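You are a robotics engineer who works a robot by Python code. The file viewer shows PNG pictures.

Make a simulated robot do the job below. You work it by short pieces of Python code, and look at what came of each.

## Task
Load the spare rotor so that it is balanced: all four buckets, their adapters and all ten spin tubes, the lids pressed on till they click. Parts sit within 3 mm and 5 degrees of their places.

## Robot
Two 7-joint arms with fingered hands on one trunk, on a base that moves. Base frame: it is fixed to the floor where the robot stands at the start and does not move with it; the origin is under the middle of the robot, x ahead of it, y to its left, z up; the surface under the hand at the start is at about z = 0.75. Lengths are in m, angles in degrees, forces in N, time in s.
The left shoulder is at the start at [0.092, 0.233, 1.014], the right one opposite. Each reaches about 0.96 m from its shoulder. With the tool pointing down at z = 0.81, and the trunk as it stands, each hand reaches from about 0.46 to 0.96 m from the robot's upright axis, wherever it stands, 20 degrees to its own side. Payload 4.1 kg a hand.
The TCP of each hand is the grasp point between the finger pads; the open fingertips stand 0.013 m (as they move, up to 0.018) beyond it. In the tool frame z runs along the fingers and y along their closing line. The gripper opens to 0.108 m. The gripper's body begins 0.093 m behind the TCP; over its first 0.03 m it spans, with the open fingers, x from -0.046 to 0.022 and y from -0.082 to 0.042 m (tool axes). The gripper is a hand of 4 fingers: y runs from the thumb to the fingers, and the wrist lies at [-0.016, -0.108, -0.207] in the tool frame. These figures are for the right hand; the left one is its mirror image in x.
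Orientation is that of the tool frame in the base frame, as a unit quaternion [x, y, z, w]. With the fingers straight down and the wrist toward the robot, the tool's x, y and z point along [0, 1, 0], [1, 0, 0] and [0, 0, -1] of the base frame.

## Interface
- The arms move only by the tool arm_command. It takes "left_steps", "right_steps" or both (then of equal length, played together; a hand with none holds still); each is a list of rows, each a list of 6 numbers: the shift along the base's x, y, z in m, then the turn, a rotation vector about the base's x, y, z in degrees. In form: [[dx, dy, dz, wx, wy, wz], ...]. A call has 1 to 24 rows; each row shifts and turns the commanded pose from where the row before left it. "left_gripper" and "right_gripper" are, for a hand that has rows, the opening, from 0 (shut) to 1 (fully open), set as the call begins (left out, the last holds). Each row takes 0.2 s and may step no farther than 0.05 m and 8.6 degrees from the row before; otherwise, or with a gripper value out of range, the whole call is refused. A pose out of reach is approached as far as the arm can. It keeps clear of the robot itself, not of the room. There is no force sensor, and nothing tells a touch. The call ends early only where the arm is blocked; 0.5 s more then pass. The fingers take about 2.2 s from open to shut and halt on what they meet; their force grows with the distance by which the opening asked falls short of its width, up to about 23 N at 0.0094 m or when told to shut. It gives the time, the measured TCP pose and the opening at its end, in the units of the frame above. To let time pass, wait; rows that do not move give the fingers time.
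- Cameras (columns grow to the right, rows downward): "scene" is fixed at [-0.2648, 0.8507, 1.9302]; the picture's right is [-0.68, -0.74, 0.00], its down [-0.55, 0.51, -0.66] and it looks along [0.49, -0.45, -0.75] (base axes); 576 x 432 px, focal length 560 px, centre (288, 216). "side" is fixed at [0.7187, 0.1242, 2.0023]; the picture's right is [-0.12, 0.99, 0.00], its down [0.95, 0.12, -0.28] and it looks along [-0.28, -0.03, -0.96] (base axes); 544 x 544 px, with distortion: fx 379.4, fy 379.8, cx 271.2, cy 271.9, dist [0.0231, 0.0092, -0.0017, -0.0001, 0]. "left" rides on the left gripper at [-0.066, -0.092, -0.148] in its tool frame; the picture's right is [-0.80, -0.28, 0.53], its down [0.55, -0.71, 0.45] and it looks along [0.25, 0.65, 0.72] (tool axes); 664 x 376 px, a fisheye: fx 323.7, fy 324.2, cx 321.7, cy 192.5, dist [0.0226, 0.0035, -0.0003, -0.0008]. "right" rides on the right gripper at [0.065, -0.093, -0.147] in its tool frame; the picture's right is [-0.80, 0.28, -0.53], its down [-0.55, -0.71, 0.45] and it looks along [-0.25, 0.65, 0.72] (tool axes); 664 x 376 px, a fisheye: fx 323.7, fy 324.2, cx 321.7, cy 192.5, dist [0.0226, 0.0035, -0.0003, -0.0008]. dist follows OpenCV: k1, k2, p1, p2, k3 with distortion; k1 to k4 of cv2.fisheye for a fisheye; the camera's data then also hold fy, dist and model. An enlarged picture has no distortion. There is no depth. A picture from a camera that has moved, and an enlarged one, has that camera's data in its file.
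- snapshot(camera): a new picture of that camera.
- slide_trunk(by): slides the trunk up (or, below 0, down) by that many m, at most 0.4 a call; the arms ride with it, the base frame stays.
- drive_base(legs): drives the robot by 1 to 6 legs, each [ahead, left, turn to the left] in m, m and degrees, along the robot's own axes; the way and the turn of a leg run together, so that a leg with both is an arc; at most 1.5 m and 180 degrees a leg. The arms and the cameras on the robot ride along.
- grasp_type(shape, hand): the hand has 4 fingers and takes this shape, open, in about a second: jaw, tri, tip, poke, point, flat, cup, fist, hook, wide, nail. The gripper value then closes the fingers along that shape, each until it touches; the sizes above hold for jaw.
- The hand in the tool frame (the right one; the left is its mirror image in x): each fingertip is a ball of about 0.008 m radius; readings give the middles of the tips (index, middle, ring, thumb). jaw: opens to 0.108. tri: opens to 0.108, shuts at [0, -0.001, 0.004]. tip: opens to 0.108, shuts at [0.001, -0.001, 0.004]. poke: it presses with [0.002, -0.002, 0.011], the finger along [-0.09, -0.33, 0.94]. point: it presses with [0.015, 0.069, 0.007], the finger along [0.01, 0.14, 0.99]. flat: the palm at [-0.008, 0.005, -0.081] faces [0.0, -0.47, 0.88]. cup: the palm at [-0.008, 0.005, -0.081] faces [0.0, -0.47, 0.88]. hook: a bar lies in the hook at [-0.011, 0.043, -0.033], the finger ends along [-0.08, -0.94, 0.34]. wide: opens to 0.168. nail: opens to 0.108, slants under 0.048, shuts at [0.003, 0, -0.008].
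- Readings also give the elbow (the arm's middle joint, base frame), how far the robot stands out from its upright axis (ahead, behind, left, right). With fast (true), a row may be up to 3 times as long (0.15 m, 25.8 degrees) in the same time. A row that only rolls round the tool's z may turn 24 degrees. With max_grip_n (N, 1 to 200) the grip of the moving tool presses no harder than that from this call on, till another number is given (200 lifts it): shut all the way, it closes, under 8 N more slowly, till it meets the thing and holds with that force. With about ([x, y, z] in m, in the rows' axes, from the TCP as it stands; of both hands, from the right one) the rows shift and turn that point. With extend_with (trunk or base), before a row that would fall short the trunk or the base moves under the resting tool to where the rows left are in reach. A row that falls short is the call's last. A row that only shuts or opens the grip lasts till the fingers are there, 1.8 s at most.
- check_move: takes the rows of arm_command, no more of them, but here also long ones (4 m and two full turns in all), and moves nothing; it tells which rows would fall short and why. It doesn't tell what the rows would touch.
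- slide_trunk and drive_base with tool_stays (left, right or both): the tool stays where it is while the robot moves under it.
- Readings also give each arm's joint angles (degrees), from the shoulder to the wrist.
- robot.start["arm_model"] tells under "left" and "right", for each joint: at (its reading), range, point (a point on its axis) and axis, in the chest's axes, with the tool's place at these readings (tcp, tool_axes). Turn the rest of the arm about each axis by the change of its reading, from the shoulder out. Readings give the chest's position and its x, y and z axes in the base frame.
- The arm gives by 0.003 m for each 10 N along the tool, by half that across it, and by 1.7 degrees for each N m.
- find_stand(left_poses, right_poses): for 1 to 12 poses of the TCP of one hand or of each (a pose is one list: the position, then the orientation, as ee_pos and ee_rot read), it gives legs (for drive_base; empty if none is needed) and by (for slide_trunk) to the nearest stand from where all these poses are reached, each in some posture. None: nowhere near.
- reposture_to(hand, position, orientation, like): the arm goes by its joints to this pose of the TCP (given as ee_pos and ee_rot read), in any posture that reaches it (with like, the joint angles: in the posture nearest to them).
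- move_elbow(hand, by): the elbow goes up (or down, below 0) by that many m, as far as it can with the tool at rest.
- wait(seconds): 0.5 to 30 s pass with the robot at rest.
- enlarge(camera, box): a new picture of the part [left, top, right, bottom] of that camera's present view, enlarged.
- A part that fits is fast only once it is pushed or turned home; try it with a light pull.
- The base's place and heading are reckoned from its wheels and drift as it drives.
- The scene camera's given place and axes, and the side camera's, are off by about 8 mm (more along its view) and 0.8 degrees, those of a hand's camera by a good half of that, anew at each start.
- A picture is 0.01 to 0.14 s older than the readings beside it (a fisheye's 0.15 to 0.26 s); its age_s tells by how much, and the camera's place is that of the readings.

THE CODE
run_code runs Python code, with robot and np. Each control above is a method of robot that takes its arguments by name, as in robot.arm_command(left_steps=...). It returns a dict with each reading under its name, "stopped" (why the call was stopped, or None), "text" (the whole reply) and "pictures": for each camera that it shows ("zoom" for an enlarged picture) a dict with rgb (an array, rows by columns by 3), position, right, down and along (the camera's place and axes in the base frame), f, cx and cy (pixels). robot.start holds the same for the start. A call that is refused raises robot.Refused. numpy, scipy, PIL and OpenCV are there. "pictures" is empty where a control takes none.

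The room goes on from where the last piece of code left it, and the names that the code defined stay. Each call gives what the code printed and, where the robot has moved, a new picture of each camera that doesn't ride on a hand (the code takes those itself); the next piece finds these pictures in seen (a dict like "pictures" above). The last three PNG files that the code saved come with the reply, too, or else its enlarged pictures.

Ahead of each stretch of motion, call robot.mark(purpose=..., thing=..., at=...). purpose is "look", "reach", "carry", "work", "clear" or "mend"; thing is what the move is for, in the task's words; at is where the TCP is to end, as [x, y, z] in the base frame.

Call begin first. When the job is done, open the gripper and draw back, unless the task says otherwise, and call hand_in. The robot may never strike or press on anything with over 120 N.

Request:
begin()

```text
The code runs in /workdir/runs/start0.
time_s: 0.0
left_ee_pos: [0.5088, 0.2409, 1.0913]
left_ee_rot: [0.707, 0.707, 0.001, 0.0]
left_opening: 0.1075
left_shape: jaw
left_fingertips: [[-0.0096, 0.0607, 0.0042], [0.0102, 0.0616, 0.0044], [0.0288, 0.0622, -0.0005], [0.0065, -0.0612, 0.0019]]
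left_joint angles: [88.4, 74.5, -34.2, 107.9, -93.3, 106.2, -128.4]
left_elbow: [0.3154, 0.5294, 1.125]
right_ee_pos: [0.5864, -0.2235, 1.0445]
right_ee_rot: [0.707, 0.707, 0.0, -0.001]
right_opening: 0.1077
right_shape: jaw
right_fingertips: [[0.0095, 0.0609, 0.0035], [-0.0099, 0.0619, 0.0042], [-0.0278, 0.0616, -0.0003], [-0.0073, -0.0611, 0.0013]]
right_joint angles: [83.6, 67.4, -37.0, 101.5, -103.2, 101.0, -132.3]
right_elbow: [0.3557, -0.5047, 1.0913]
trunk travel left (down, up): [-0.5, 0.44]
robot x, y, heading: [0.0009, 0.0001, 0.1]
stands out: [0.668, 0.289, 0.607, 0.586]
chest position: [0.0037, 0.0007, 0.9928]
chest axes: [[1.0, 0.0, -0.0039], [0.0, 1.0, -0.0001], [0.0039, 0.0001, 1.0]]
at 0 s; pictures: scene, side
```

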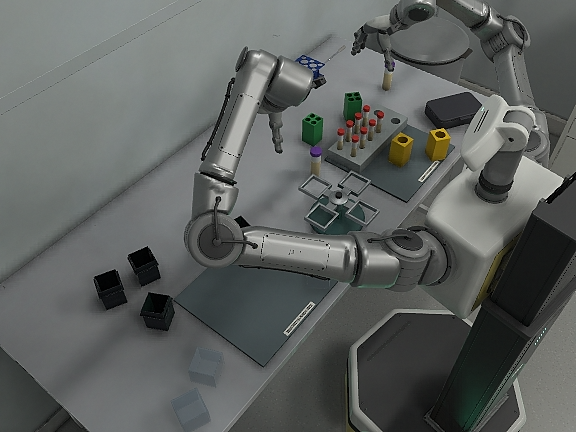

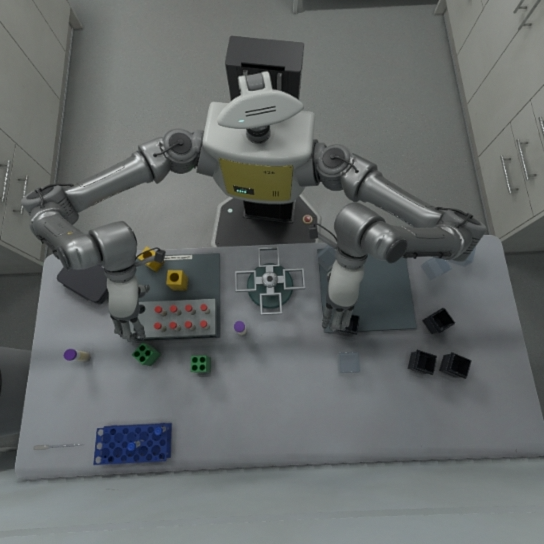

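```python
from PIL import Image
import cv2
def save(p,name):
    Image.fromarray(np.asarray(p['rgb']).astype(np.uint8)).save(name)
print(robot.start.keys())
print(robot.start['arm_model'])
for k,v in robot.start['pictures'].items():
    print(k,{a:b for a,b in v.items() if a!='rgb'})
r=robot.enlarge(camera='side',box=[20,220,280,480]); save(r['pictures']['zoom'],'a.png')
print({a:b for a,b in r['pictures']['zoom'].items() if a!='rgb'}, r['pictures']['zoom']['rgb'].shape, r['text'])
r=robot.enlarge(camera='side',box=[280,220,540,480]); save(r['pictures']['zoom'],'b.png')
r=robot.enlarge(camera='scene',box=[280,50,480,250]); save(r['pictures']['zoom'],'c.png')
```

```text
dict_keys(['stopped', 'text', 'time_s', 'left_ee_pos', 'left_ee_rot', 'left_opening', 'left_shape', 'left_fingertips', 'left_joint angles', 'left_elbow', 'right_ee_pos', 'right_ee_rot', 'right_opening', 'right_shape', 'right_fingertips', 'right_joint angles', 'right_elbow', 'trunk travel left (down, up)', 'robot x, y, heading', 'stands out', 'chest position', 'chest axes', 'pictures', 'arm_model'])
{'left': {'at': [88.42, 74.55, -34.21, 107.89, -93.33, 106.19, -128.36], 'range': [[-66.0, 170.0], [-23.0, 147.0], [-147.0, 147.0], [2.0, 144.0], [-164.0, 164.0], [-115.0, 115.0], [-172.0, 172.0]], 'point': [[0.0661, 0.1656, 0.0006], [0.0878, 0.2329, 0.0209], [0.1496, 0.3258, 0.0481], [0.3095, 0.5259, 0.1333], [0.3625, 0.4654, 0.2087], [0.3902, 0.2559, 0.3086], [0.4236, 0.2559, 0.265]], 'axis': [[0.0011, -0.9553, -0.2956], [0.0238, -0.2955, 0.955], [-0.5383, -0.8088, -0.2368], [0.6833, -0.2543, -0.6844], [-0.3041, 0.7531, -0.5834], [0.6229, 0.6206, 0.4763], [-0.6074, -0.0001, 0.7944]], 'slides': [False, False, False, False, False, False, False], 'tcp': [0.4998, 0.2398, 0.1024], 'tool_axes': [[-0.0001, 1.0, 0.0001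], [1.0, 0.0001, 0.007], [0.007, 0.0001, -1.0]]}, 'right': {'at': [83.59, 67.36, -37.03, 101.5, -103.18, 101.0, -132.29], 'range': [[-66.0, 170.0], [-23.0, 147.0], [-147.0, 147.0], [2.0, 144.0], [-164.0, 164.0], [-115.0, 115.0], [-172.0, 172.0]], 'point': [[0.0661, -0.1658, 0.0005], [0.0877, -0.2336, 0.0191], [0.1607, -0.3203, 0.0376], [0.3484, -0.5041, 0.0996], [0.4146, -0.447, 0.1667], [0.468, -0.2402, 0.2615], [0.5014, -0.2401, 0.2178]], 'axis': [[-0.0011, -0.9554, 0.2954], [-0.1079, -0.2936, -0.9498], [0.6358, -0.7549, 0.1611], [-0.5451, -0.2914, 0.7861], [0.4088, 0.7263, 0.5527], [-0.5884, 0.6726, -0.4487], [0.6069, 0.0006, -0.7948]], 'slides': [False, False, False, False, False, False, False], 'tcp': [0.5776, -0.2238, 0.0552], 'tool_axes': [[-0.0006, 1.0, 0.0003], [1.0, 0.0006, 0.0064], [0.0064, 0.0003, -1.0]]}}
scene {'position': array([-0.2648,  0.8507,  1.9302]), 'right': array([-0.6773, -0.7357,  0.    ]), 'down': array([-0.5513,  0.5076, -0.6622]), 'along': array([ 0.4872, -0.4485, -0.7493]), 'f': 560.5, 'cx': 288.0, 'cy': 216.0, 'age_s': 0.084}
right {'position': array([ 0.4936, -0.1591,  1.1913]), 'right': array([ 0.2846, -0.7971,  0.5326]), 'down': array([-0.7057, -0.5502, -0.4464]), 'along': array([ 0.6489, -0.2488, -0.7191]), 'f': 323.7, 'cx': 321.7, 'cy': 192.5, 'fy': 324.2, 'dist': array([ 0.0226,  0.0035, -0.0003, -0.0008]), 'model': 'fisheye', 'age_s': 0.179}
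left {'position': array([0.4156, 0.1751, 1.2391]), 'right': array([-0.2844, -0.797 , -0.5328]), 'down': array([-0.7058,  0.5502, -0.4462]), 'along': array([ 0.6487,  0.2491, -0.719 ]), 'f': 323.7, 'cx': 321.7, 'cy': 192.5, 'fy': 324.2, 'dist': array([ 0.0226,  0.0035, -0.0003, -0.0008]), 'model': 'fisheye', 'age_s': 0.199}
side {'position': array([0.7187, 0.1242, 2.0023]), 'right': array([-0.1231,  0.9924,  0.    ]), 'down': array([ 0.9521,  0.1181, -0.2822]), 'along': array([-0.28  , -0.0347, -0.9594]), 'f': 379.4, 'cx': 271.2, 'cy': 271.9, 'fy': 379.8, 'dist': array([ 0.0231,  0.0092, -0.0017, -0.0001,  0.    ]), 'model': 'radial', 'age_s': 0.103}
{'position': array([0.7187, 0.1242, 2.0023]), 'right': array([-0.1231,  0.9924,  0.    ]), 'down': array([ 0.9521,  0.1181, -0.2822]), 'along': array([-0.28  , -0.0347, -0.9594]), 'f': 798.0, 'cx': 523.6, 'cy': 108.9, 'age_s': 0.103} (544, 544, 3) 2.10 times; it has an f, cx and cy of its own
at 0 s; pictures: a.png, b.png, c.png
```

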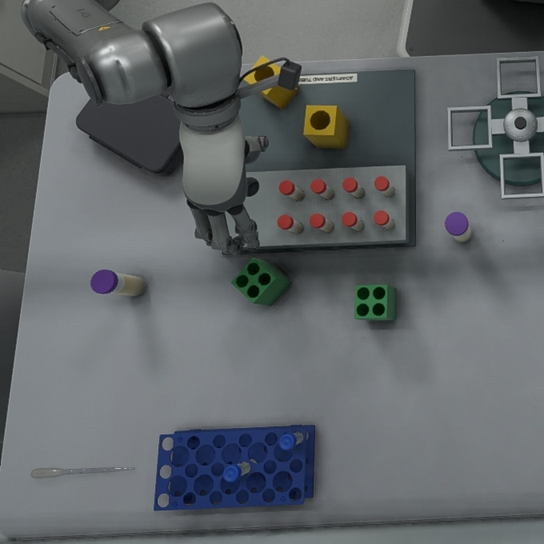

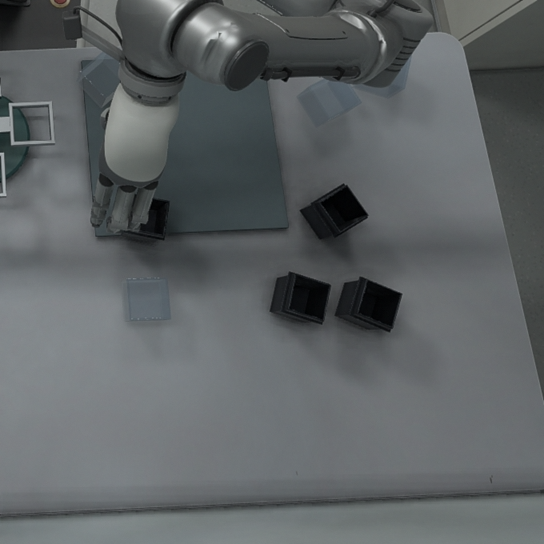

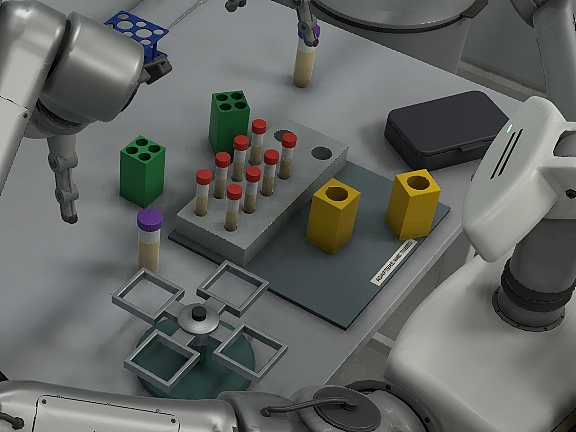

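```python
L0=robot.snapshot(camera='left')['pictures']['left']; R0=robot.snapshot(camera='right')['pictures']['right']
save(L0,'a.png'); save(R0,'b.png')
r=robot.enlarge(camera='scene',box=[70,220,350,432]); save(r['pictures']['zoom'],'c.png')
```

```text
at 0 s; pictures: a.png, b.png, c.png
```

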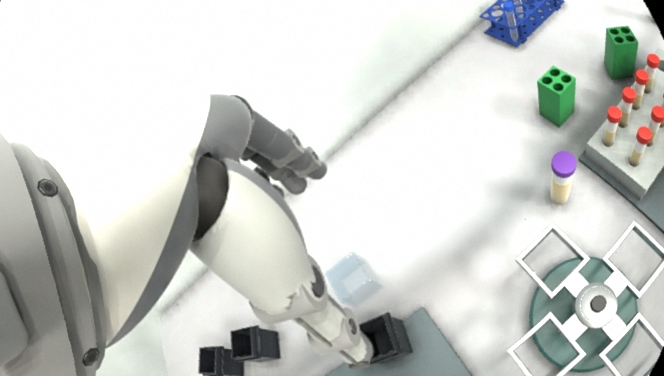

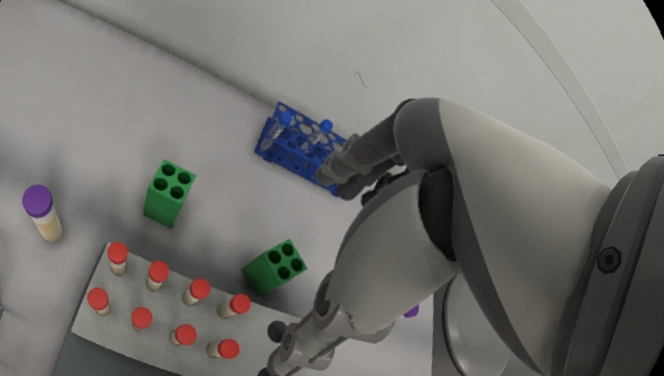

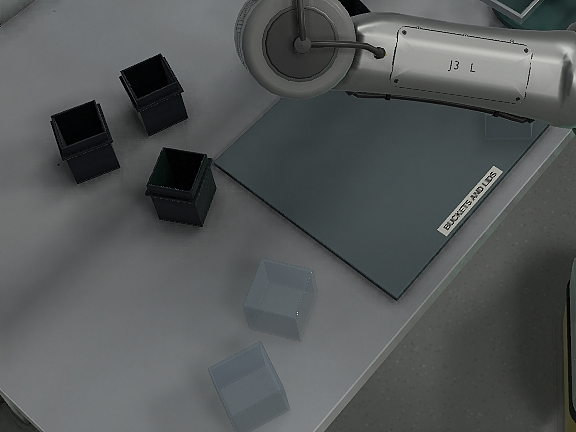

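```python
Z={}
def zoom(cam,box,name=None,fn=None):
    p=robot.enlarge(camera=cam,box=box)['pictures']['zoom']
    if name: Z[name]=p
    if fn: save(p,fn)
    return p
zoom('scene',[290,160,390,235],'sc_rotor','a.png')
zoom('scene',[85,240,195,335],'sc_buck','b.png')
zoom('side',[225,235,315,325],'si_rotor','c.png')
```

```text
at 0 s; pictures: a.png, b.png, c.png
```

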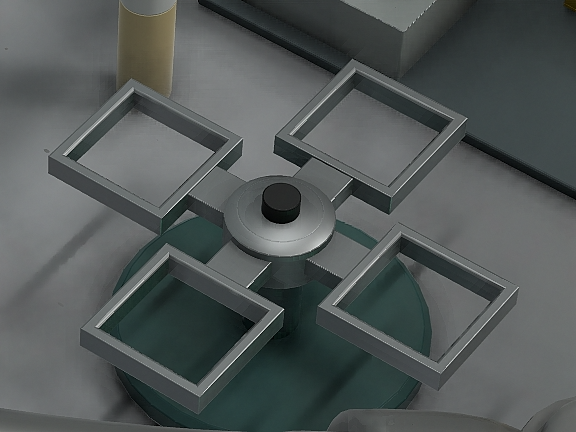

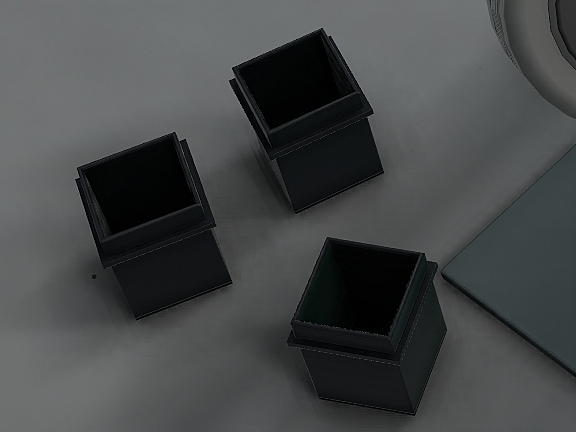

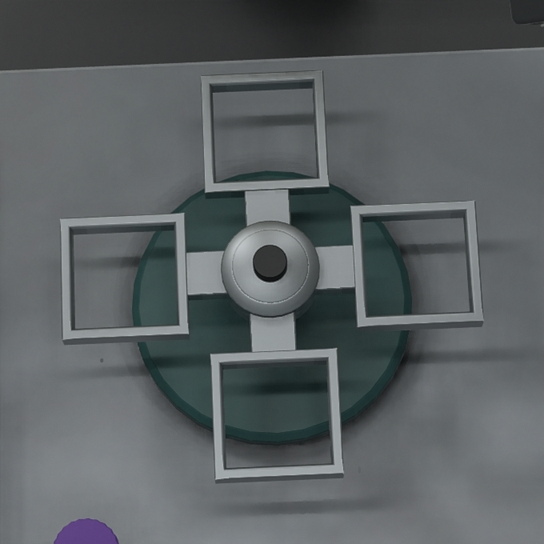

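```python
zoom('scene',[150,340,270,432],'sc_lids','a.png')
zoom('scene',[295,85,415,180],'sc_tubes','b.png')
zoom('left',[310,236,440,376],'l_lid','c.png')
```

```text
at 0 s; pictures: a.png, b.png, c.png
```

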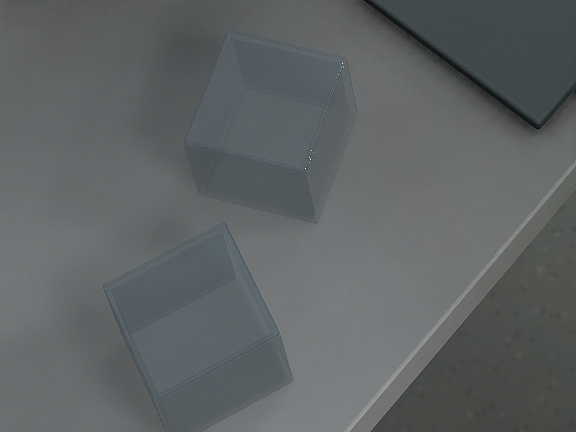

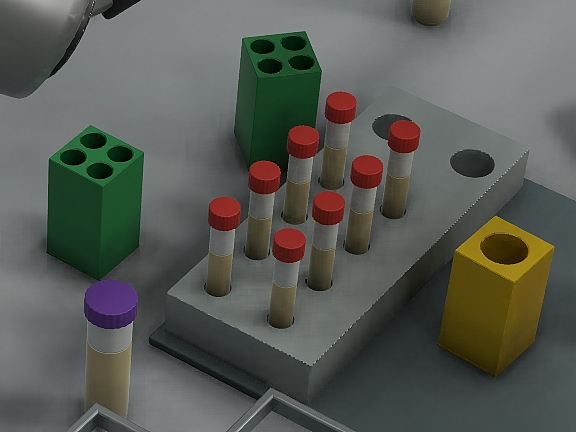

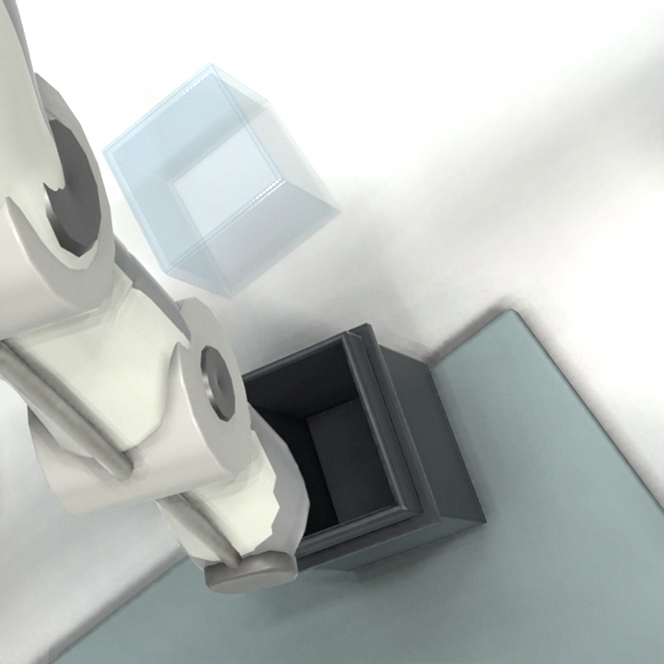

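```python
zoom('scene',[325,100,405,160],'sc_tubes2','a.png')
zoom('scene',[355,50,435,110],'sc_p2','b.png')
zoom('scene',[380,115,460,175],'sc_yel','c.png')
```

```text
at 0 s; pictures: a.png, b.png, c.png
```

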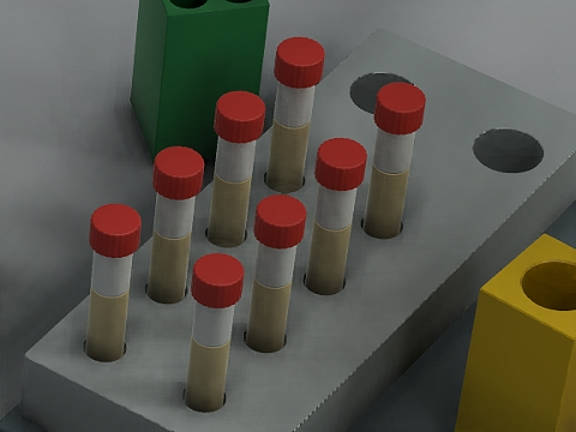

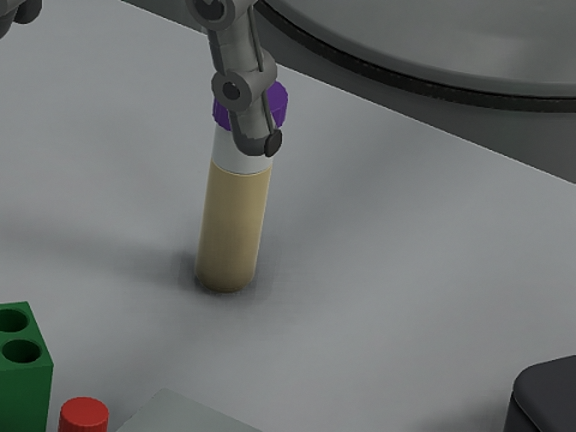

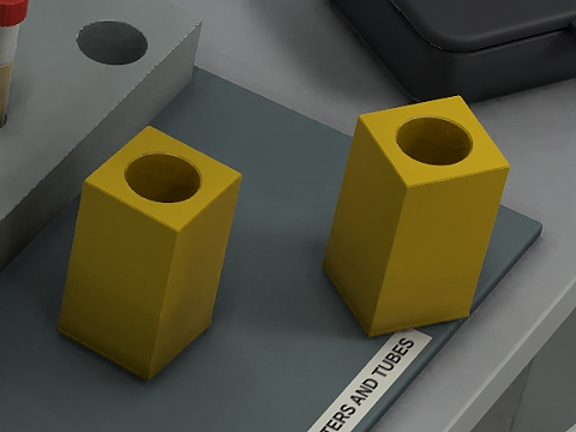

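```python
zoom('side',[130,285,225,380],'si_tubes','a.png')
zoom('side',[125,230,220,325],'si_yel','b.png')
zoom('side',[395,295,490,390],'si_buck','c.png')
```

```text
at 0 s; pictures: a.png, b.png, c.png
```

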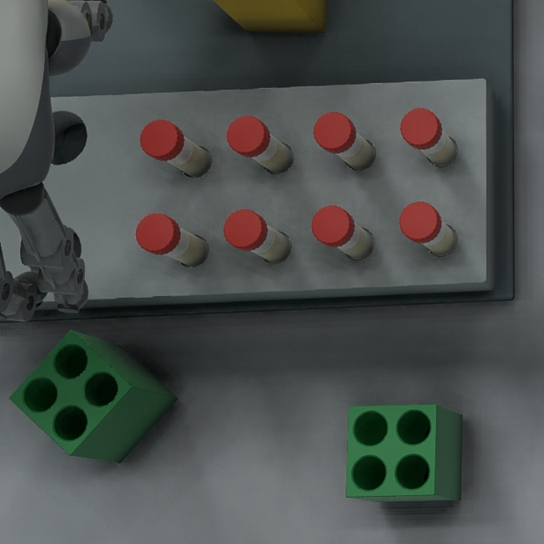

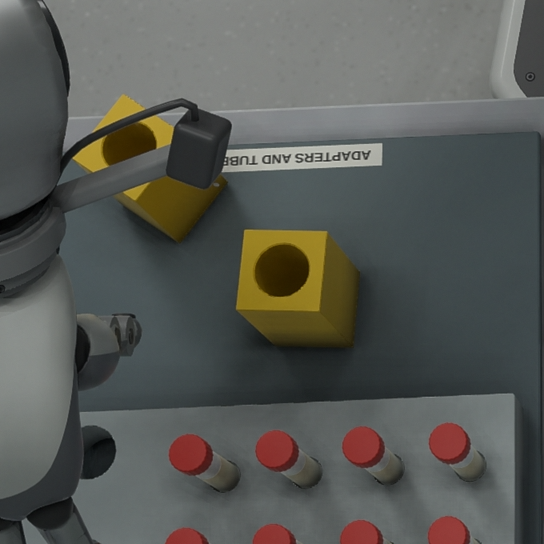

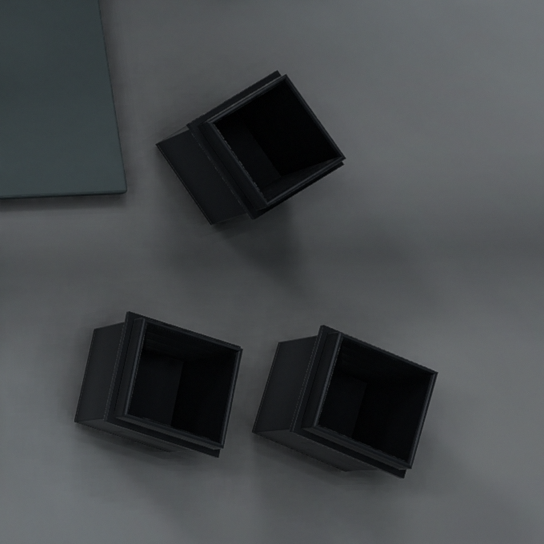

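```python
zoom('side',[305,290,400,385],'si_lid1','a.png')
zoom('side',[300,230,395,325],'si_lid2','b.png')
zoom('side',[405,225,500,320],'si_lid3','c.png')
```

```text
at 0 s; pictures: a.png, b.png, c.png
```

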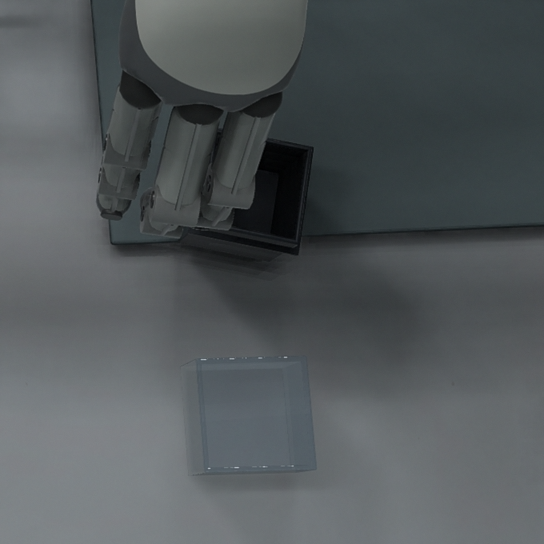

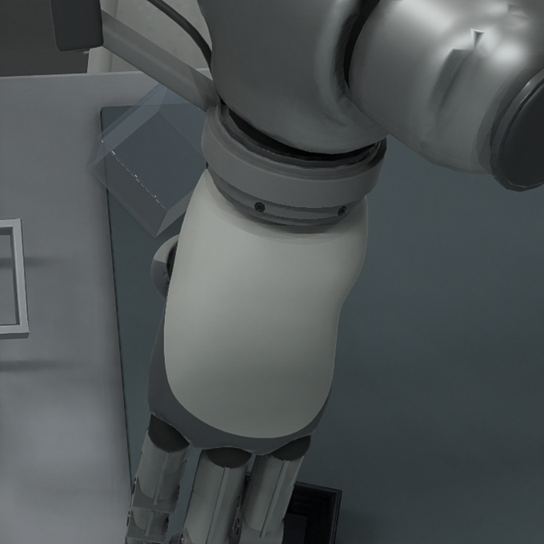

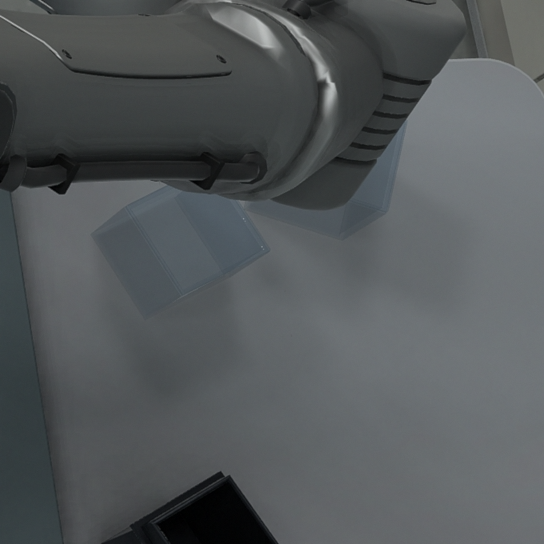

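```python
zoom('left',[500,212,664,376],'l_rotor','a.png')
zoom('left',[500,15,664,210],'l_tubes','b.png')
zoom('right',[70,150,310,376],'r_tubes','c.png')
for k in ['l_rotor','l_tubes','r_tubes']: print({a:b for a,b in Z[k].items() if a!='rgb'},Z[k]['rgb'].shape)
```

```text
{'position': array([0.4156, 0.1751, 1.2391]), 'right': array([-0.2844, -0.797 , -0.5328]), 'down': array([-0.7058,  0.5502, -0.4462]), 'along': array([ 0.6487,  0.2491, -0.719 ]), 'f': 319.6, 'cx': -21.5, 'cy': -21.5, 'age_s': 0.199} (664, 664, 3)
{'position': array([0.4156, 0.1751, 1.2391]), 'right': array([-0.2844, -0.797 , -0.5328]), 'down': array([-0.7058,  0.5502, -0.4462]), 'along': array([ 0.6487,  0.2491, -0.719 ]), 'f': 297.8, 'cx': 25.2, 'cy': 638.5, 'age_s': 0.199} (664, 664, 3)
{'position': array([ 0.4936, -0.1591,  1.1913]), 'right': array([ 0.2846, -0.7971,  0.5326]), 'down': array([-0.7057, -0.5502, -0.4464]), 'along': array([ 0.6489, -0.2488, -0.7191]), 'f': 618.8, 'cx': 686.3, 'cy': 132.6, 'age_s': 0.179} (664, 664, 3)
at 0 s; pictures: a.png, b.png, c.png
```

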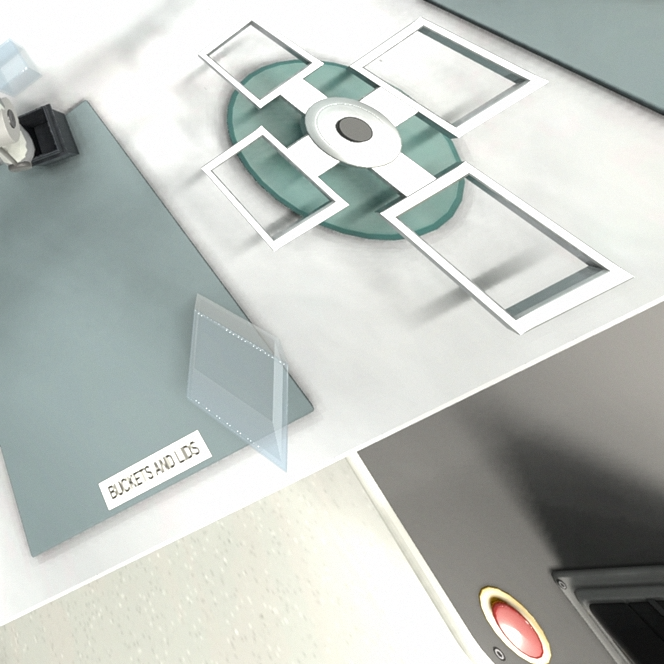

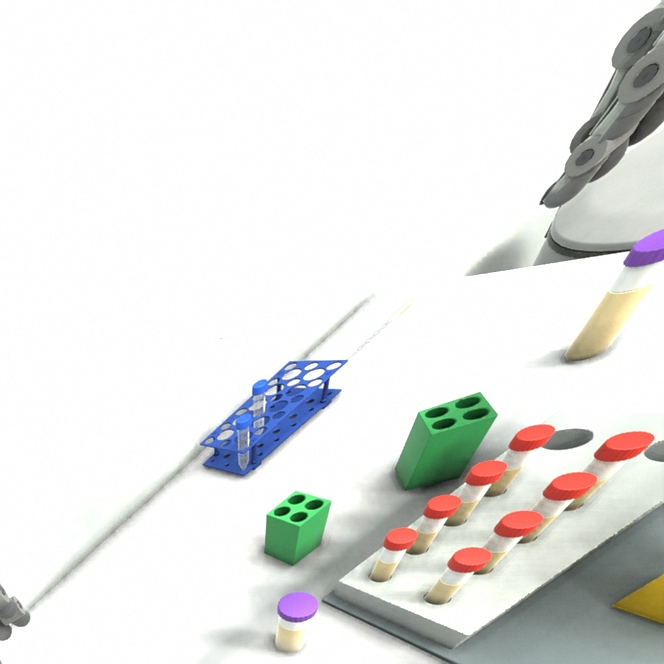

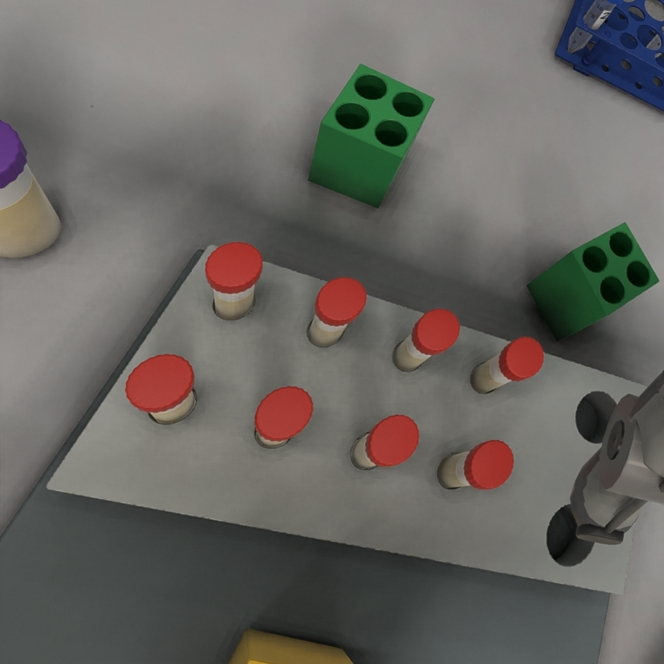

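```python
from scipy.spatial.transform import Rotation as Rot
from scipy.optimize import least_squares
from scipy import ndimage as ndi
def camname(k): return {'sc':'scene','si':'side','l':'left','r':'right'}[k.split('_')[0]]
CORR={c:np.zeros(6) for c in ['scene','side','left','right']}   # in camera axes: shift, rotvec
def pose(p,cam,corr=None):
    c=(corr or CORR)[cam]
    R=np.array([p['right'],p['down'],p['along']]).T
    U,_,Vt=np.linalg.svd(R); R=U@Vt
    return np.array(p['position'])+R@c[:3], R@Rot.from_rotvec(c[3:]).as_matrix()
def proj(k,X,corr=None):
    p=Z[k]; C,R=pose(p,camname(k),corr)
    x=(np.atleast_2d(X)-C)@R
    a=x[:,:2]/x[:,2:3]
    m=p.get('model')
    if m=='fisheye':
        r=np.linalg.norm(x[:,:2],axis=1); th=np.arctan2(r,x[:,2]); d=p['dist']
        td=th*(1+d[0]*th**2+d[1]*th**4+d[2]*th**6+d[3]*th**8)
        a=x[:,:2]*(td/np.maximum(r,1e-9))[:,None]
    elif m=='radial':
        d=p['dist']; r2=(a**2).sum(1); s=1+d[0]*r2+d[1]*r2**2+d[4]*r2**3
        a=np.c_[a[:,0]*s+2*d[2]*a[:,0]*a[:,1]+d[3]*(r2+2*a[:,0]**2), a[:,1]*s+d[2]*(r2+2*a[:,1]**2)+2*d[3]*a[:,0]*a[:,1]]
    return np.c_[p['cx']+p['f']*a[:,0], p['cy']+p.get('fy',p['f'])*a[:,1]]
def ray(k,u,v,corr=None):
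    p=Z[k]; C,R=pose(p,camname(k),corr)
    a=np.array([(u-p['cx'])/p['f'],(v-p['cy'])/p.get('fy',p['f'])])
    m=p.get('model')
    if m=='fisheye':
        td=np.linalg.norm(a); th=td; d=p['dist']
        for _ in range(20): th=td/(1+d[0]*th**2+d[1]*th**4+d[2]*th**6+d[3]*th**8)
        x=np.r_[a/td*np.sin(th),np.cos(th)]
    else: x=np.r_[a,1]
    D=R@x; return C,D/np.linalg.norm(D)
def onz(k,u,v,z):
    C,D=ray(k,u,v); return C+D*(z-C[2])/D[2]
def tri(obs):
    A=np.zeros((3,3)); b=np.zeros(3); rs=[ray(*o) for o in obs]
    for C,D in rs:
        M=np.eye(3)-np.outer(D,D); A+=M; b+=M@C
    X=np.linalg.solve(A,b)
    return X,[round(1000*np.linalg.norm(np.cross(X-C,D)),1) for C,D in rs]
np.set_printoptions(precision=4,suppress=True,linewidth=160)
PT={}
def add(name,k,u,v): PT.setdefault(name,[]).append((k,u,v))
order=['pm','mm','mp','pp']
for fr,pts in {'px':[(133,79),(243,140),(161,219),(48,156)],'my':[(354,59),(468,119),(390,196),(274,135)],'py':[(167,244),(284,310),(199,397),(80,329)],'mx':[(399,223),(519,288),(440,373),(317,307)]}.items():
    for o,q in zip(order,pts): add('F'+fr+o,'sc_rotor',*q)
for fr,pts in {'px':[(252,20),(324,64),(260,107),(198,56)],'my':[(421,17),(550,81),(459,137),(351,66)],'py':[(262,125),(348,204),(275,250),(202,169)],'mx':[(466,162),(634,277),(521,333),(380,213)]}.items():
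    for o,q in zip(order,pts): add('F'+fr+o,'l_rotor',*q)
for fr,pts in {'mx':[(201,76),(323,71),(329,185),(205,191)],'my':[(60,219),(184,213),(188,333),(63,339)],'py':[(351,206),(475,201),(483,320),(358,325)],'px':[(211,354),(337,348),(344,473),(216,479)]}.items():
    for o,q in zip(['mm','mp','pp','pm'],pts): add('F'+fr+o,'si_rotor',*q)
# caps: row a (far, +x), row b (near); index 0 = most +y
for k,pts in {'sc_tubes2':[(116,221),(179,162),(240,106),(300,52),(218,270),(280,211),(341,153),(401,98)],
              'si_tubes':[(419,221),(332,225),(244,229),(157,233),(420,127),(333,131),(247,134),(161,138)],
              'r_tubes':[(234,265),(341,299),(437,330),(523,358),(160,380),(284,412),(393,440),(490,464)],
              'l_tubes':[(401,537),(443,505),(487,472),(534,436),(470,558),(519,523),(572,485),(627,445)]}.items():
    for i,q in enumerate(pts): add('cap%d'%i,k,*q)
# green adapter top corners
for k,pts in {'sc_tubes':[(90,125),(144,152),(103,185),(49,157)],'si_tubes':[(346,497),(349,406),(437,404),(435,495)],'r_tubes':[(434,98),(403,156),(321,123),(360,65)],'l_tubes':[(298,491),(331,502),(300,528),(266,515)]}.items():
    for i,q in enumerate(pts): add('G1t%d'%i,k,*q)
for k,pts in {'sc_tubes':[(305,31),(321,72),(257,77),(242,37)],'si_tubes':[(10,398),(71,330),(132,386),(71,455)],'r_tubes':[(659,279),(606,313),(577,250),(626,223)],'l_tubes':[(482,392),(497,415),(432,436),(418,412)]}.items():
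    for i,q in enumerate(pts): add('G2t%d'%i,k,*q)
for n,o in PT.items(): print(n,*tri(o))
```

```text
Fpxpm [0.5133 0.0587 0.8486] [np.float64(13.6), np.float64(2.5), np.float64(11.1)]
Fpxmm [0.4518 0.0465 0.8472] [np.float64(13.6), np.float64(6.0), np.float64(10.4)]
Fpxmp [0.4417 0.1102 0.8477] [np.float64(13.2), np.float64(6.8), np.float64(10.7)]
Fpxpp [0.5041 0.122  0.8496] [np.float64(12.5), np.float64(3.6), np.float64(10.9)]
Fmypm [ 0.4534 -0.0302  0.8475] [np.float64(14.5), np.float64(6.4), np.float64(10.1)]
Fmymm [ 0.3898 -0.0424  0.8447] [np.float64(13.9), np.float64(7.0), np.float64(10.3)]
Fmymp [0.3795 0.0225 0.8462] [np.float64(13.2), np.float64(7.0), np.float64(9.8)]
Fmypp [0.4429 0.0339 0.8482] [np.float64(12.9), np.float64(5.8), np.float64(9.8)]
Fpypm [0.4288 0.1192 0.8477] [np.float64(13.2), np.float64(7.4), np.float64(10.9)]
Fpymm [0.3652 0.1082 0.8446] [np.float64(13.4), np.float64(7.9), np.float64(10.7)]
Fpymp [0.3548 0.1718 0.8442] [np.float64(12.7), np.float64(7.9), np.float64(11.6)]
Fpypp [0.4179 0.183  0.8465] [np.float64(12.2), np.float64(6.5), np.float64(11.1)]
Fmxpm [0.366  0.0314 0.8447] [np.float64(13.7), np.float64(7.5), np.float64(10.1)]
Fmxmm [0.302  0.02   0.8422] [np.float64(13.3), np.float64(7.6), np.float64(10.5)]
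Fmxmp [0.292  0.084  0.8428] [np.float64(13.0), np.float64(8.1), np.float64(11.2)]
Fmxpp [0.3557 0.0959 0.8448] [np.float64(12.8), np.float64(7.9), np.float64(10.1)]
cap0 [ 0.5678 -0.1042  0.8763] [np.float64(15.2), np.float64(9.1), np.float64(2.2), np.float64(4.2)]
cap1 [ 0.5752 -0.1481  0.8766] [np.float64(15.8), np.float64(9.0), np.float64(2.8), np.float64(4.3)]
cap2 [ 0.5826 -0.1926  0.8758] [np.float64(16.2), np.float64(8.6), np.float64(3.6), np.float64(4.4)]
cap3 [ 0.59   -0.2371  0.8754] [np.float64(16.7), np.float64(8.7), np.float64(4.4), np.float64(4.1)]
cap4 [ 0.5201 -0.1122  0.8757] [np.float64(15.7), np.float64(8.3), np.float64(3.3), np.float64(4.7)]
cap5 [ 0.5274 -0.1566  0.875 ] [np.float64(16.0), np.float64(7.8), np.float64(3.7), np.float64(4.8)]
cap6 [ 0.5344 -0.2009  0.8752] [np.float64(16.4), np.float64(7.7), np.float64(4.3), np.float64(4.6)]
cap7 [ 0.5418 -0.2455  0.8745] [np.float64(17.2), np.float64(7.7), np.float64(5.3), np.float64(4.4)]
G1t0 [ 0.7059 -0.1219  0.8524] [np.float64(13.9), np.float64(11.5), np.float64(2.5), np.float64(1.2)]
G1t1 [ 0.6625 -0.128   0.8519] [np.float64(15.2), np.float64(9.8), np.float64(2.3), np.float64(3.5)]
G1t2 [ 0.6555 -0.084   0.8518] [np.float64(14.5), np.float64(10.8), np.float64(1.2), np.float64(2.9)]
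G1t3 [ 0.6999 -0.0775  0.8522] [np.float64(14.4), np.float64(11.5), np.float64(1.3), np.float64(2.7)]
G2t0 [ 0.6799 -0.3025  0.8514] [np.float64(17.0), np.float64(9.4), np.float64(5.9), np.float64(2.3)]
G2t1 [ 0.6427 -0.2781  0.8509] [np.float64(17.0), np.float64(8.2), np.float64(5.7), np.float64(3.7)]
G2t2 [ 0.6672 -0.2421  0.8505] [np.float64(15.7), np.float64(9.2), np.float64(3.6), np.float64(3.5)]
G2t3 [ 0.7041 -0.2652  0.8518] [np.float64(16.3), np.float64(9.8), np.float64(3.9), np.float64(3.5)]
at 0 s; pictures: none, as the robot has not moved
```

```python
CAMS=['scene','side','left','right']
SIG={'scene':np.r_[.005,.005,.008,np.radians([.5,.5,.5])],'side':np.r_[.005,.005,.008,np.radians([.5,.5,.5])],
     'left':np.r_[.003,.003,.004,np.radians([.3,.3,.3])],'right':np.r_[.003,.003,.004,np.radians([.3,.3,.3])]}
LEVEL=[[n for n in PT if n[0]=='F'],[n for n in PT if n[:3]=='cap'],[n for n in PT if n[0]=='G' and n[2]=='t']]
KNOWN={}
def BA(sig_px=1.0,verbose=True):
    names=[n for n in PT if len(PT[n])>1 or n in KNOWN]
    X0=np.array([KNOWN[n][0] if n in KNOWN else tri(PT[n])[0] for n in names])
    idx={n:i for i,n in enumerate(names)}
    byk={}
    for n in names:
        for k,u,v in PT[n]: byk.setdefault(k,[]).append((idx[n],u,v))
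    byk={k:np.array(v) for k,v in byk.items()}
    def un(x): return {c:x[6*i:6*i+6] for i,c in enumerate(CAMS)},x[24:].reshape(-1,3)
    def f(x):
        c,X=un(x); r=[c[k]/SIG[k] for k in CAMS]
        for k,o in byk.items(): r.append(((proj(k,X[o[:,0].astype(int)],c)-o[:,1:])/sig_px).ravel())
        for g in LEVEL:
            z=X[[idx[n] for n in g if n in idx],2]; r.append((z-z.mean())/.0003)
        for n,(p,s) in KNOWN.items(): r.append((X[idx[n]]-p)/s)
        return np.concatenate(r)
    s=least_squares(f,np.r_[np.concatenate([CORR[c] for c in CAMS]),X0.ravel()],x_scale=0.001,loss='soft_l1',f_scale=2)
    c,X=un(s.x)
    for k in CAMS: CORR[k]=c[k].copy()
    cov=np.linalg.inv(s.jac.T@s.jac); sd=np.sqrt(np.diag(cov))
    if verbose:
        for k in CAMS: print(k,(c[k][:3]*1000).round(1),np.degrees(c[k][3:]).round(2))
        for k,o in byk.items(): print(k,'rms',np.sqrt(((proj(k,X[o[:,0].astype(int)])-o[:,1:])**2).mean()).round(2))
        print('sd pt0',sd[24:27])
    return {n:X[idx[n]] for n in names}
P=BA()
for n,x in P.items(): print(n,x)
```

```text
scene [-4.7 -2.1  3.1] [-0.34 -0.51 -0.02]
side [-0.1  1.   8.4] [-0.08 -0.35  0.07]
left [-2.6  4.1 -4.3] [-0.09 -0.55  0.07]
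right [3.8 1.2 4.2] [-0.19 -0.14  0.04]
sc_rotor rms 0.62
l_rotor rms 1.17
si_rotor rms 0.58
sc_tubes2 rms 0.53
si_tubes rms 0.47
r_tubes rms 1.01
l_tubes rms 0.91
sc_tubes rms 0.78
sd pt0 [0.003  0.0026 0.0039]
Fpxpm [0.5202 0.0595 0.8358]
Fpxmm [0.4561 0.0487 0.8357]
Fpxmp [0.4455 0.1131 0.8358]
Fpxpp [0.5098 0.1244 0.8359]
Fmypm [ 0.4579 -0.0289  0.8358]
Fmymm [ 0.3935 -0.0401  0.8357]
Fmymp [0.383  0.0246 0.8359]
Fmypp [0.4473 0.0356 0.8359]
Fpypm [0.4323 0.1223 0.8359]
Fpymm [0.3682 0.1115 0.8357]
Fpymp [0.3573 0.1758 0.8358]
Fpypp [0.4213 0.1869 0.8358]
Fmxpm [0.3694 0.0341 0.8357]
Fmxmm [0.305  0.0232 0.8357]
Fmxmp [0.2946 0.0873 0.8359]
Fmxpp [0.3587 0.099  0.8358]
cap0 [ 0.5739 -0.105   0.8631]
cap1 [ 0.5816 -0.1498  0.8633]
cap2 [ 0.5893 -0.1948  0.8632]
cap3 [ 0.5966 -0.2397  0.8632]
cap4 [ 0.5253 -0.113   0.8632]
cap5 [ 0.5328 -0.158   0.8631]
cap6 [ 0.5401 -0.2029  0.8633]
cap7 [ 0.5475 -0.2478  0.8632]
G1t0 [ 0.7156 -0.1228  0.8379]
G1t1 [ 0.6708 -0.1295  0.8379]
G1t2 [ 0.6638 -0.0846  0.8379]
G1t3 [ 0.7089 -0.0778  0.8379]
G2t0 [ 0.6882 -0.3063  0.838 ]
G2t1 [ 0.6501 -0.2814  0.8379]
G2t2 [ 0.6749 -0.2443  0.8379]
G2t3 [ 0.7128 -0.2685  0.8379]
at 0 s; pictures: none, as the robot has not moved
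```

```python
def show(k,fn,box=None,s=2,gamma=1.0,lines=None,pts=None,stretch=False,grid=0):
    im=np.asarray(Z[k]['rgb']).astype(np.float32)
    h,w=im.shape[:2]
    if box is None: box=[0,0,w,h]
    box=[max(0,int(box[0])),max(0,int(box[1])),min(w,int(box[2])),min(h,int(box[3]))]
    im=im[box[1]:box[3],box[0]:box[2]]
    if stretch:
        lo,hi=np.percentile(im,[1,99.5]); im=np.clip((im-lo)/(hi-lo),0,1)*255
    im=255*(im/255)**gamma
    im=cv2.resize(im,None,fx=s,fy=s,interpolation=cv2.INTER_CUBIC).clip(0,255).astype(np.uint8).copy()
    T=lambda q:tuple(int(round(x*16)) for x in ((q-np.array(box[:2]))*s-0.5))
    for L in (lines or []):
        col=(255,0,0)
        if isinstance(L,tuple): L,col=L
        q=proj(k,np.array(L))
        for a,b in zip(q[:-1],q[1:]): cv2.line(im,T(a),T(b),col,1,cv2.LINE_AA,4)
    for X in (pts if pts is not None else []):
        cv2.circle(im,T(proj(k,X)[0]),40,(0,255,255),1,cv2.LINE_AA,4)
    if fn: Image.fromarray(im).save(fn)
    return im
show('sc_buck','a.png',[200,0,500,432],s=2,gamma=0.45)
show('si_buck','b.png',[50,50,470,500],s=2,gamma=0.45)
show('sc_lids','c.png',[80,10,380,432],s=2,stretch=True)
```

```text
at 0 s; pictures: a.png, b.png, c.png
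```

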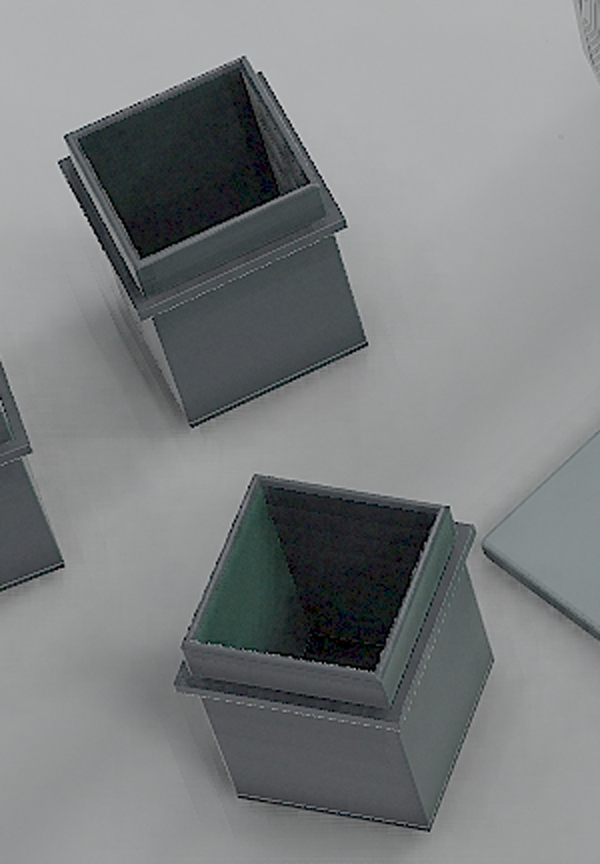

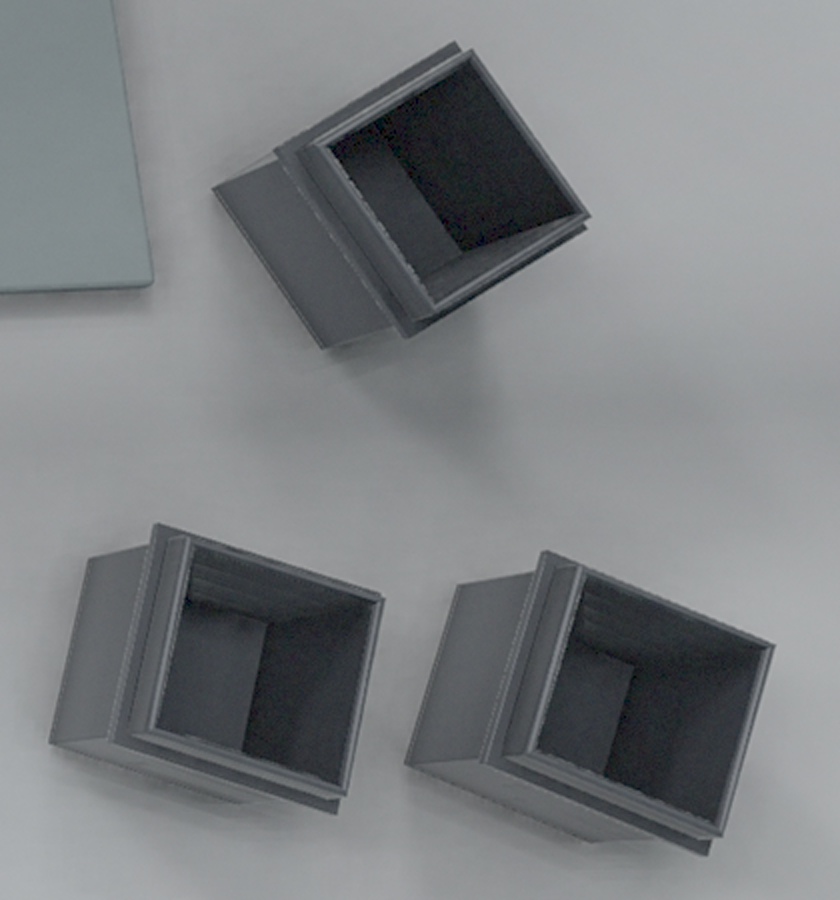

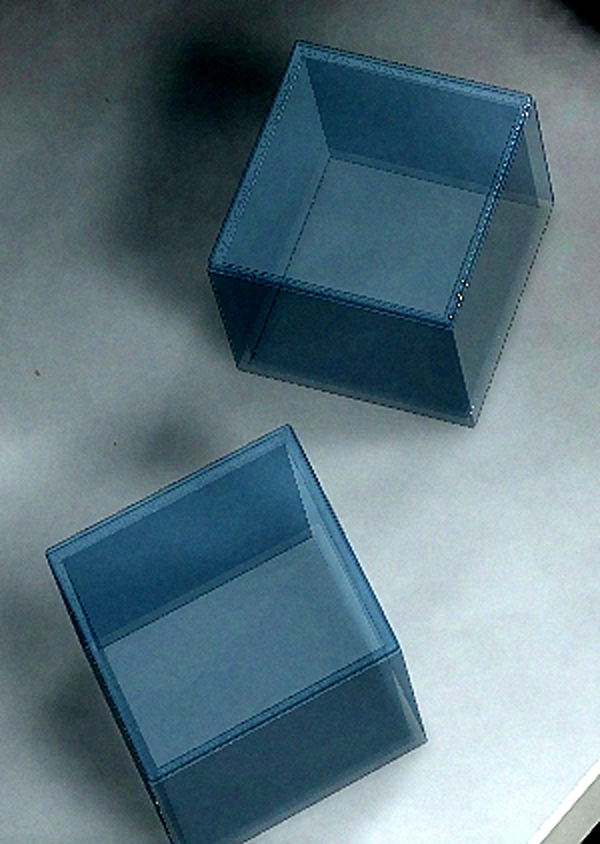

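```python
def T2(a,b,ka,kb,name=None):
    X,e=tri([(ka,*a),(kb,*b)]); print(name or '',X,[float(x) for x in e])
    if name and name not in PT: add(name,ka,*a); add(name,kb,*b)
    return X
A=[T2(a,b,'sc_buck','si_buck','BAt%d'%i) for i,(a,b) in enumerate([((327.5,237),(267.5,205.5)),((425,253),(207,121.5)),((392,338),(286,75)),((291.5,320.5),(345.5,158))])]
print([np.linalg.norm(A[i]-A[i-1]).round(4) for i in range(4)])
F=[T2(a,b,'sc_buck','si_buck','BAf%d'%i) for i,(a,b) in enumerate([((437.5,262),(187.5,125.5)),((400,360.5),(277.5,70.5)),((287,341),(343,164))])]
print([np.linalg.norm(F[i]-F[i-1]).round(4) for i in range(3)])
T2((447,330),(156,144),'sc_buck','si_buck','BAb')
T2((442,273),(126,192),'sc_buck','si_buck')
# bucket B (far, nearer the middle), C (far, outer)
B=[T2(a,b,'sc_buck','si_buck','BBt%d'%i) for i,(a,b) in enumerate([((232.5,68),(223,448)),((322,28.5),(125,416)),((359,92),(143,318)),((269.5,131),(242.5,349))])]
print([np.linalg.norm(B[i]-B[i-1]).round(4) for i in range(4)])
T2((384,172),(94.5,329.5),'sc_buck','si_buck','BBb')
Cc=[T2(a,b,'sc_buck','si_buck','BCt%d'%i) for i,(a,b) in enumerate([((78,168),(411,468)),((175,132),(314,426)),((202,205),(340,332)),((103,241),(437.5,373))])]
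T2((232,283),(279,342),'sc_buck','si_buck','BCb')
print('green bottoms')
T2((139,248),(461,414),'sc_tubes','si_tubes')
T2((99,279),(461,414),'sc_tubes','si_tubes')
T2((47,252),(459,500),'sc_tubes','si_tubes')
print('rack')
T2((166,292),(488,287),'sc_tubes','si_tubes'); T2((310,366),(485,79),'sc_tubes','si_tubes')
print('yellow')
Y=[T2(a,b,'sc_yel','si_yel','Y1t%d'%i) for i,(a,b) in enumerate([((149,125),(236,310)),((242,175),(244,229)),((177,232),(327,231)),((84,181),(320,311))])]
print([np.linalg.norm(Y[i]-Y[i-1]).round(4) for i in range(4)])
T2((147,380),(359,272),'sc_yel','si_yel'); T2((57,330),(352,347),'sc_yel','si_yel')
T2((509,166),(124,94),'sc_yel','si_yel');T2((358,116),(0,0),'sc_yel','si_yel'); T2((370,337),(228,183),'sc_yel','si_yel'); T2((322,268),(178,241),'sc_yel','si_yel')
```

```text
BAt0 [0.5023 0.6097 0.8301] [1.0, 1.0]
BAt1 [0.4608 0.578  0.8291] [0.9, 0.9]
BAt2 [0.4301 0.6192 0.83  ] [1.4, 1.4]
BAt3 [0.4719 0.6505 0.8308] [1.0, 1.0]
[np.float64(0.0509), np.float64(0.0521), np.float64(0.0514), np.float64(0.0521)]
BAf0 [0.4612 0.573  0.8151] [1.0, 1.0]
BAf1 [0.4249 0.6206 0.8164] [1.2, 1.2]
BAf2 [0.4724 0.6558 0.8165] [0.7, 0.7]
[np.float64(0.0836), np.float64(0.0599), np.float64(0.0592)]
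BAb [0.4611 0.5784 0.7549] [0.8, 0.8]
 [0.4909 0.5608 0.7576] [1.1, 1.1]
BBt0 [0.6302 0.5874 0.829 ] [0.9, 0.9]
BBt1 [0.6203 0.5369 0.8294] [1.1, 1.1]
BBt2 [0.5694 0.5458 0.8296] [0.5, 0.5]
BBt3 [0.5789 0.596  0.8314] [1.1, 1.1]
[np.float64(0.0521), np.float64(0.0515), np.float64(0.0516), np.float64(0.0512)]
BBb [0.5694 0.5459 0.755 ] [0.9, 0.9]
BCt0 [0.6283 0.6826 0.8293] [1.2, 1.2]
BCt1 [0.6134 0.6331 0.8302] [1.2, 1.2]
BCt2 [0.5637 0.647  0.8296] [1.3, 1.3]
BCt3 [0.5785 0.6963 0.8302] [1.5, 1.5]
BCb [0.5638 0.6474 0.7552] [0.8, 0.8]
green bottoms
 [ 0.6556 -0.0926  0.7807] [14.8, 14.8]
 [ 0.6639 -0.0848  0.7553] [0.3, 0.3]
 [ 0.7096 -0.0785  0.754 ] [0.1, 0.1]
rack
 [ 0.5955 -0.0764  0.7935] [1.3, 1.3]
 [ 0.482  -0.0957  0.794 ] [0.4, 0.4]
yellow
Y1t0 [ 0.464  -0.2453  0.8442] [0.1, 0.1]
Y1t1 [ 0.4184 -0.2498  0.8441] [0.4, 0.4]
Y1t2 [ 0.4139 -0.204   0.8441] [0.5, 0.5]
Y1t3 [ 0.4591 -0.1994  0.8445] [0.1, 0.1]
[np.float64(0.0462), np.float64(0.0459), np.float64(0.046), np.float64(0.0454)]
 [ 0.4145 -0.2042  0.7617] [0.2, 0.2]
 [ 0.4597 -0.1999  0.7616] [0.3, 0.3]
 [ 0.3486 -0.3329  0.8443] [0.2, 0.2]
 [ 0.363  -0.3263  0.9057] [62.4, 62.4]
 [ 0.3691 -0.293   0.7605] [0.5, 0.5]
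 [ 0.4091 -0.3138  0.7604] [1.1, 1.1]
at 0 s; pictures: none, as the robot has not moved
```

```python
for k in ['scene','side']:
    Z[{'scene':'sc','side':'si'}[k]+'_full0']=robot.start['pictures'][k]
Z['l_full0']=L0; Z['r_full0']=R0
zoom('scene',[280,230,370,298],'sc_lid2'); zoom('scene',[270,130,350,190],'sc_p1'); zoom('side',[195,290,285,380],'si_p1'); zoom('side',[35,310,125,400],'si_p2')
zoom('left',[520,280,660,376],'l_x')
show('si_lid1','a.png',[150,320,350,510],s=4,stretch=True)
show('l_lid','b.png',[80,40,370,320],s=3,stretch=True)
show('si_rotor','c.png',[40,190,300,500],s=3)
```

```text
at 0 s; pictures: a.png, b.png, c.png
```

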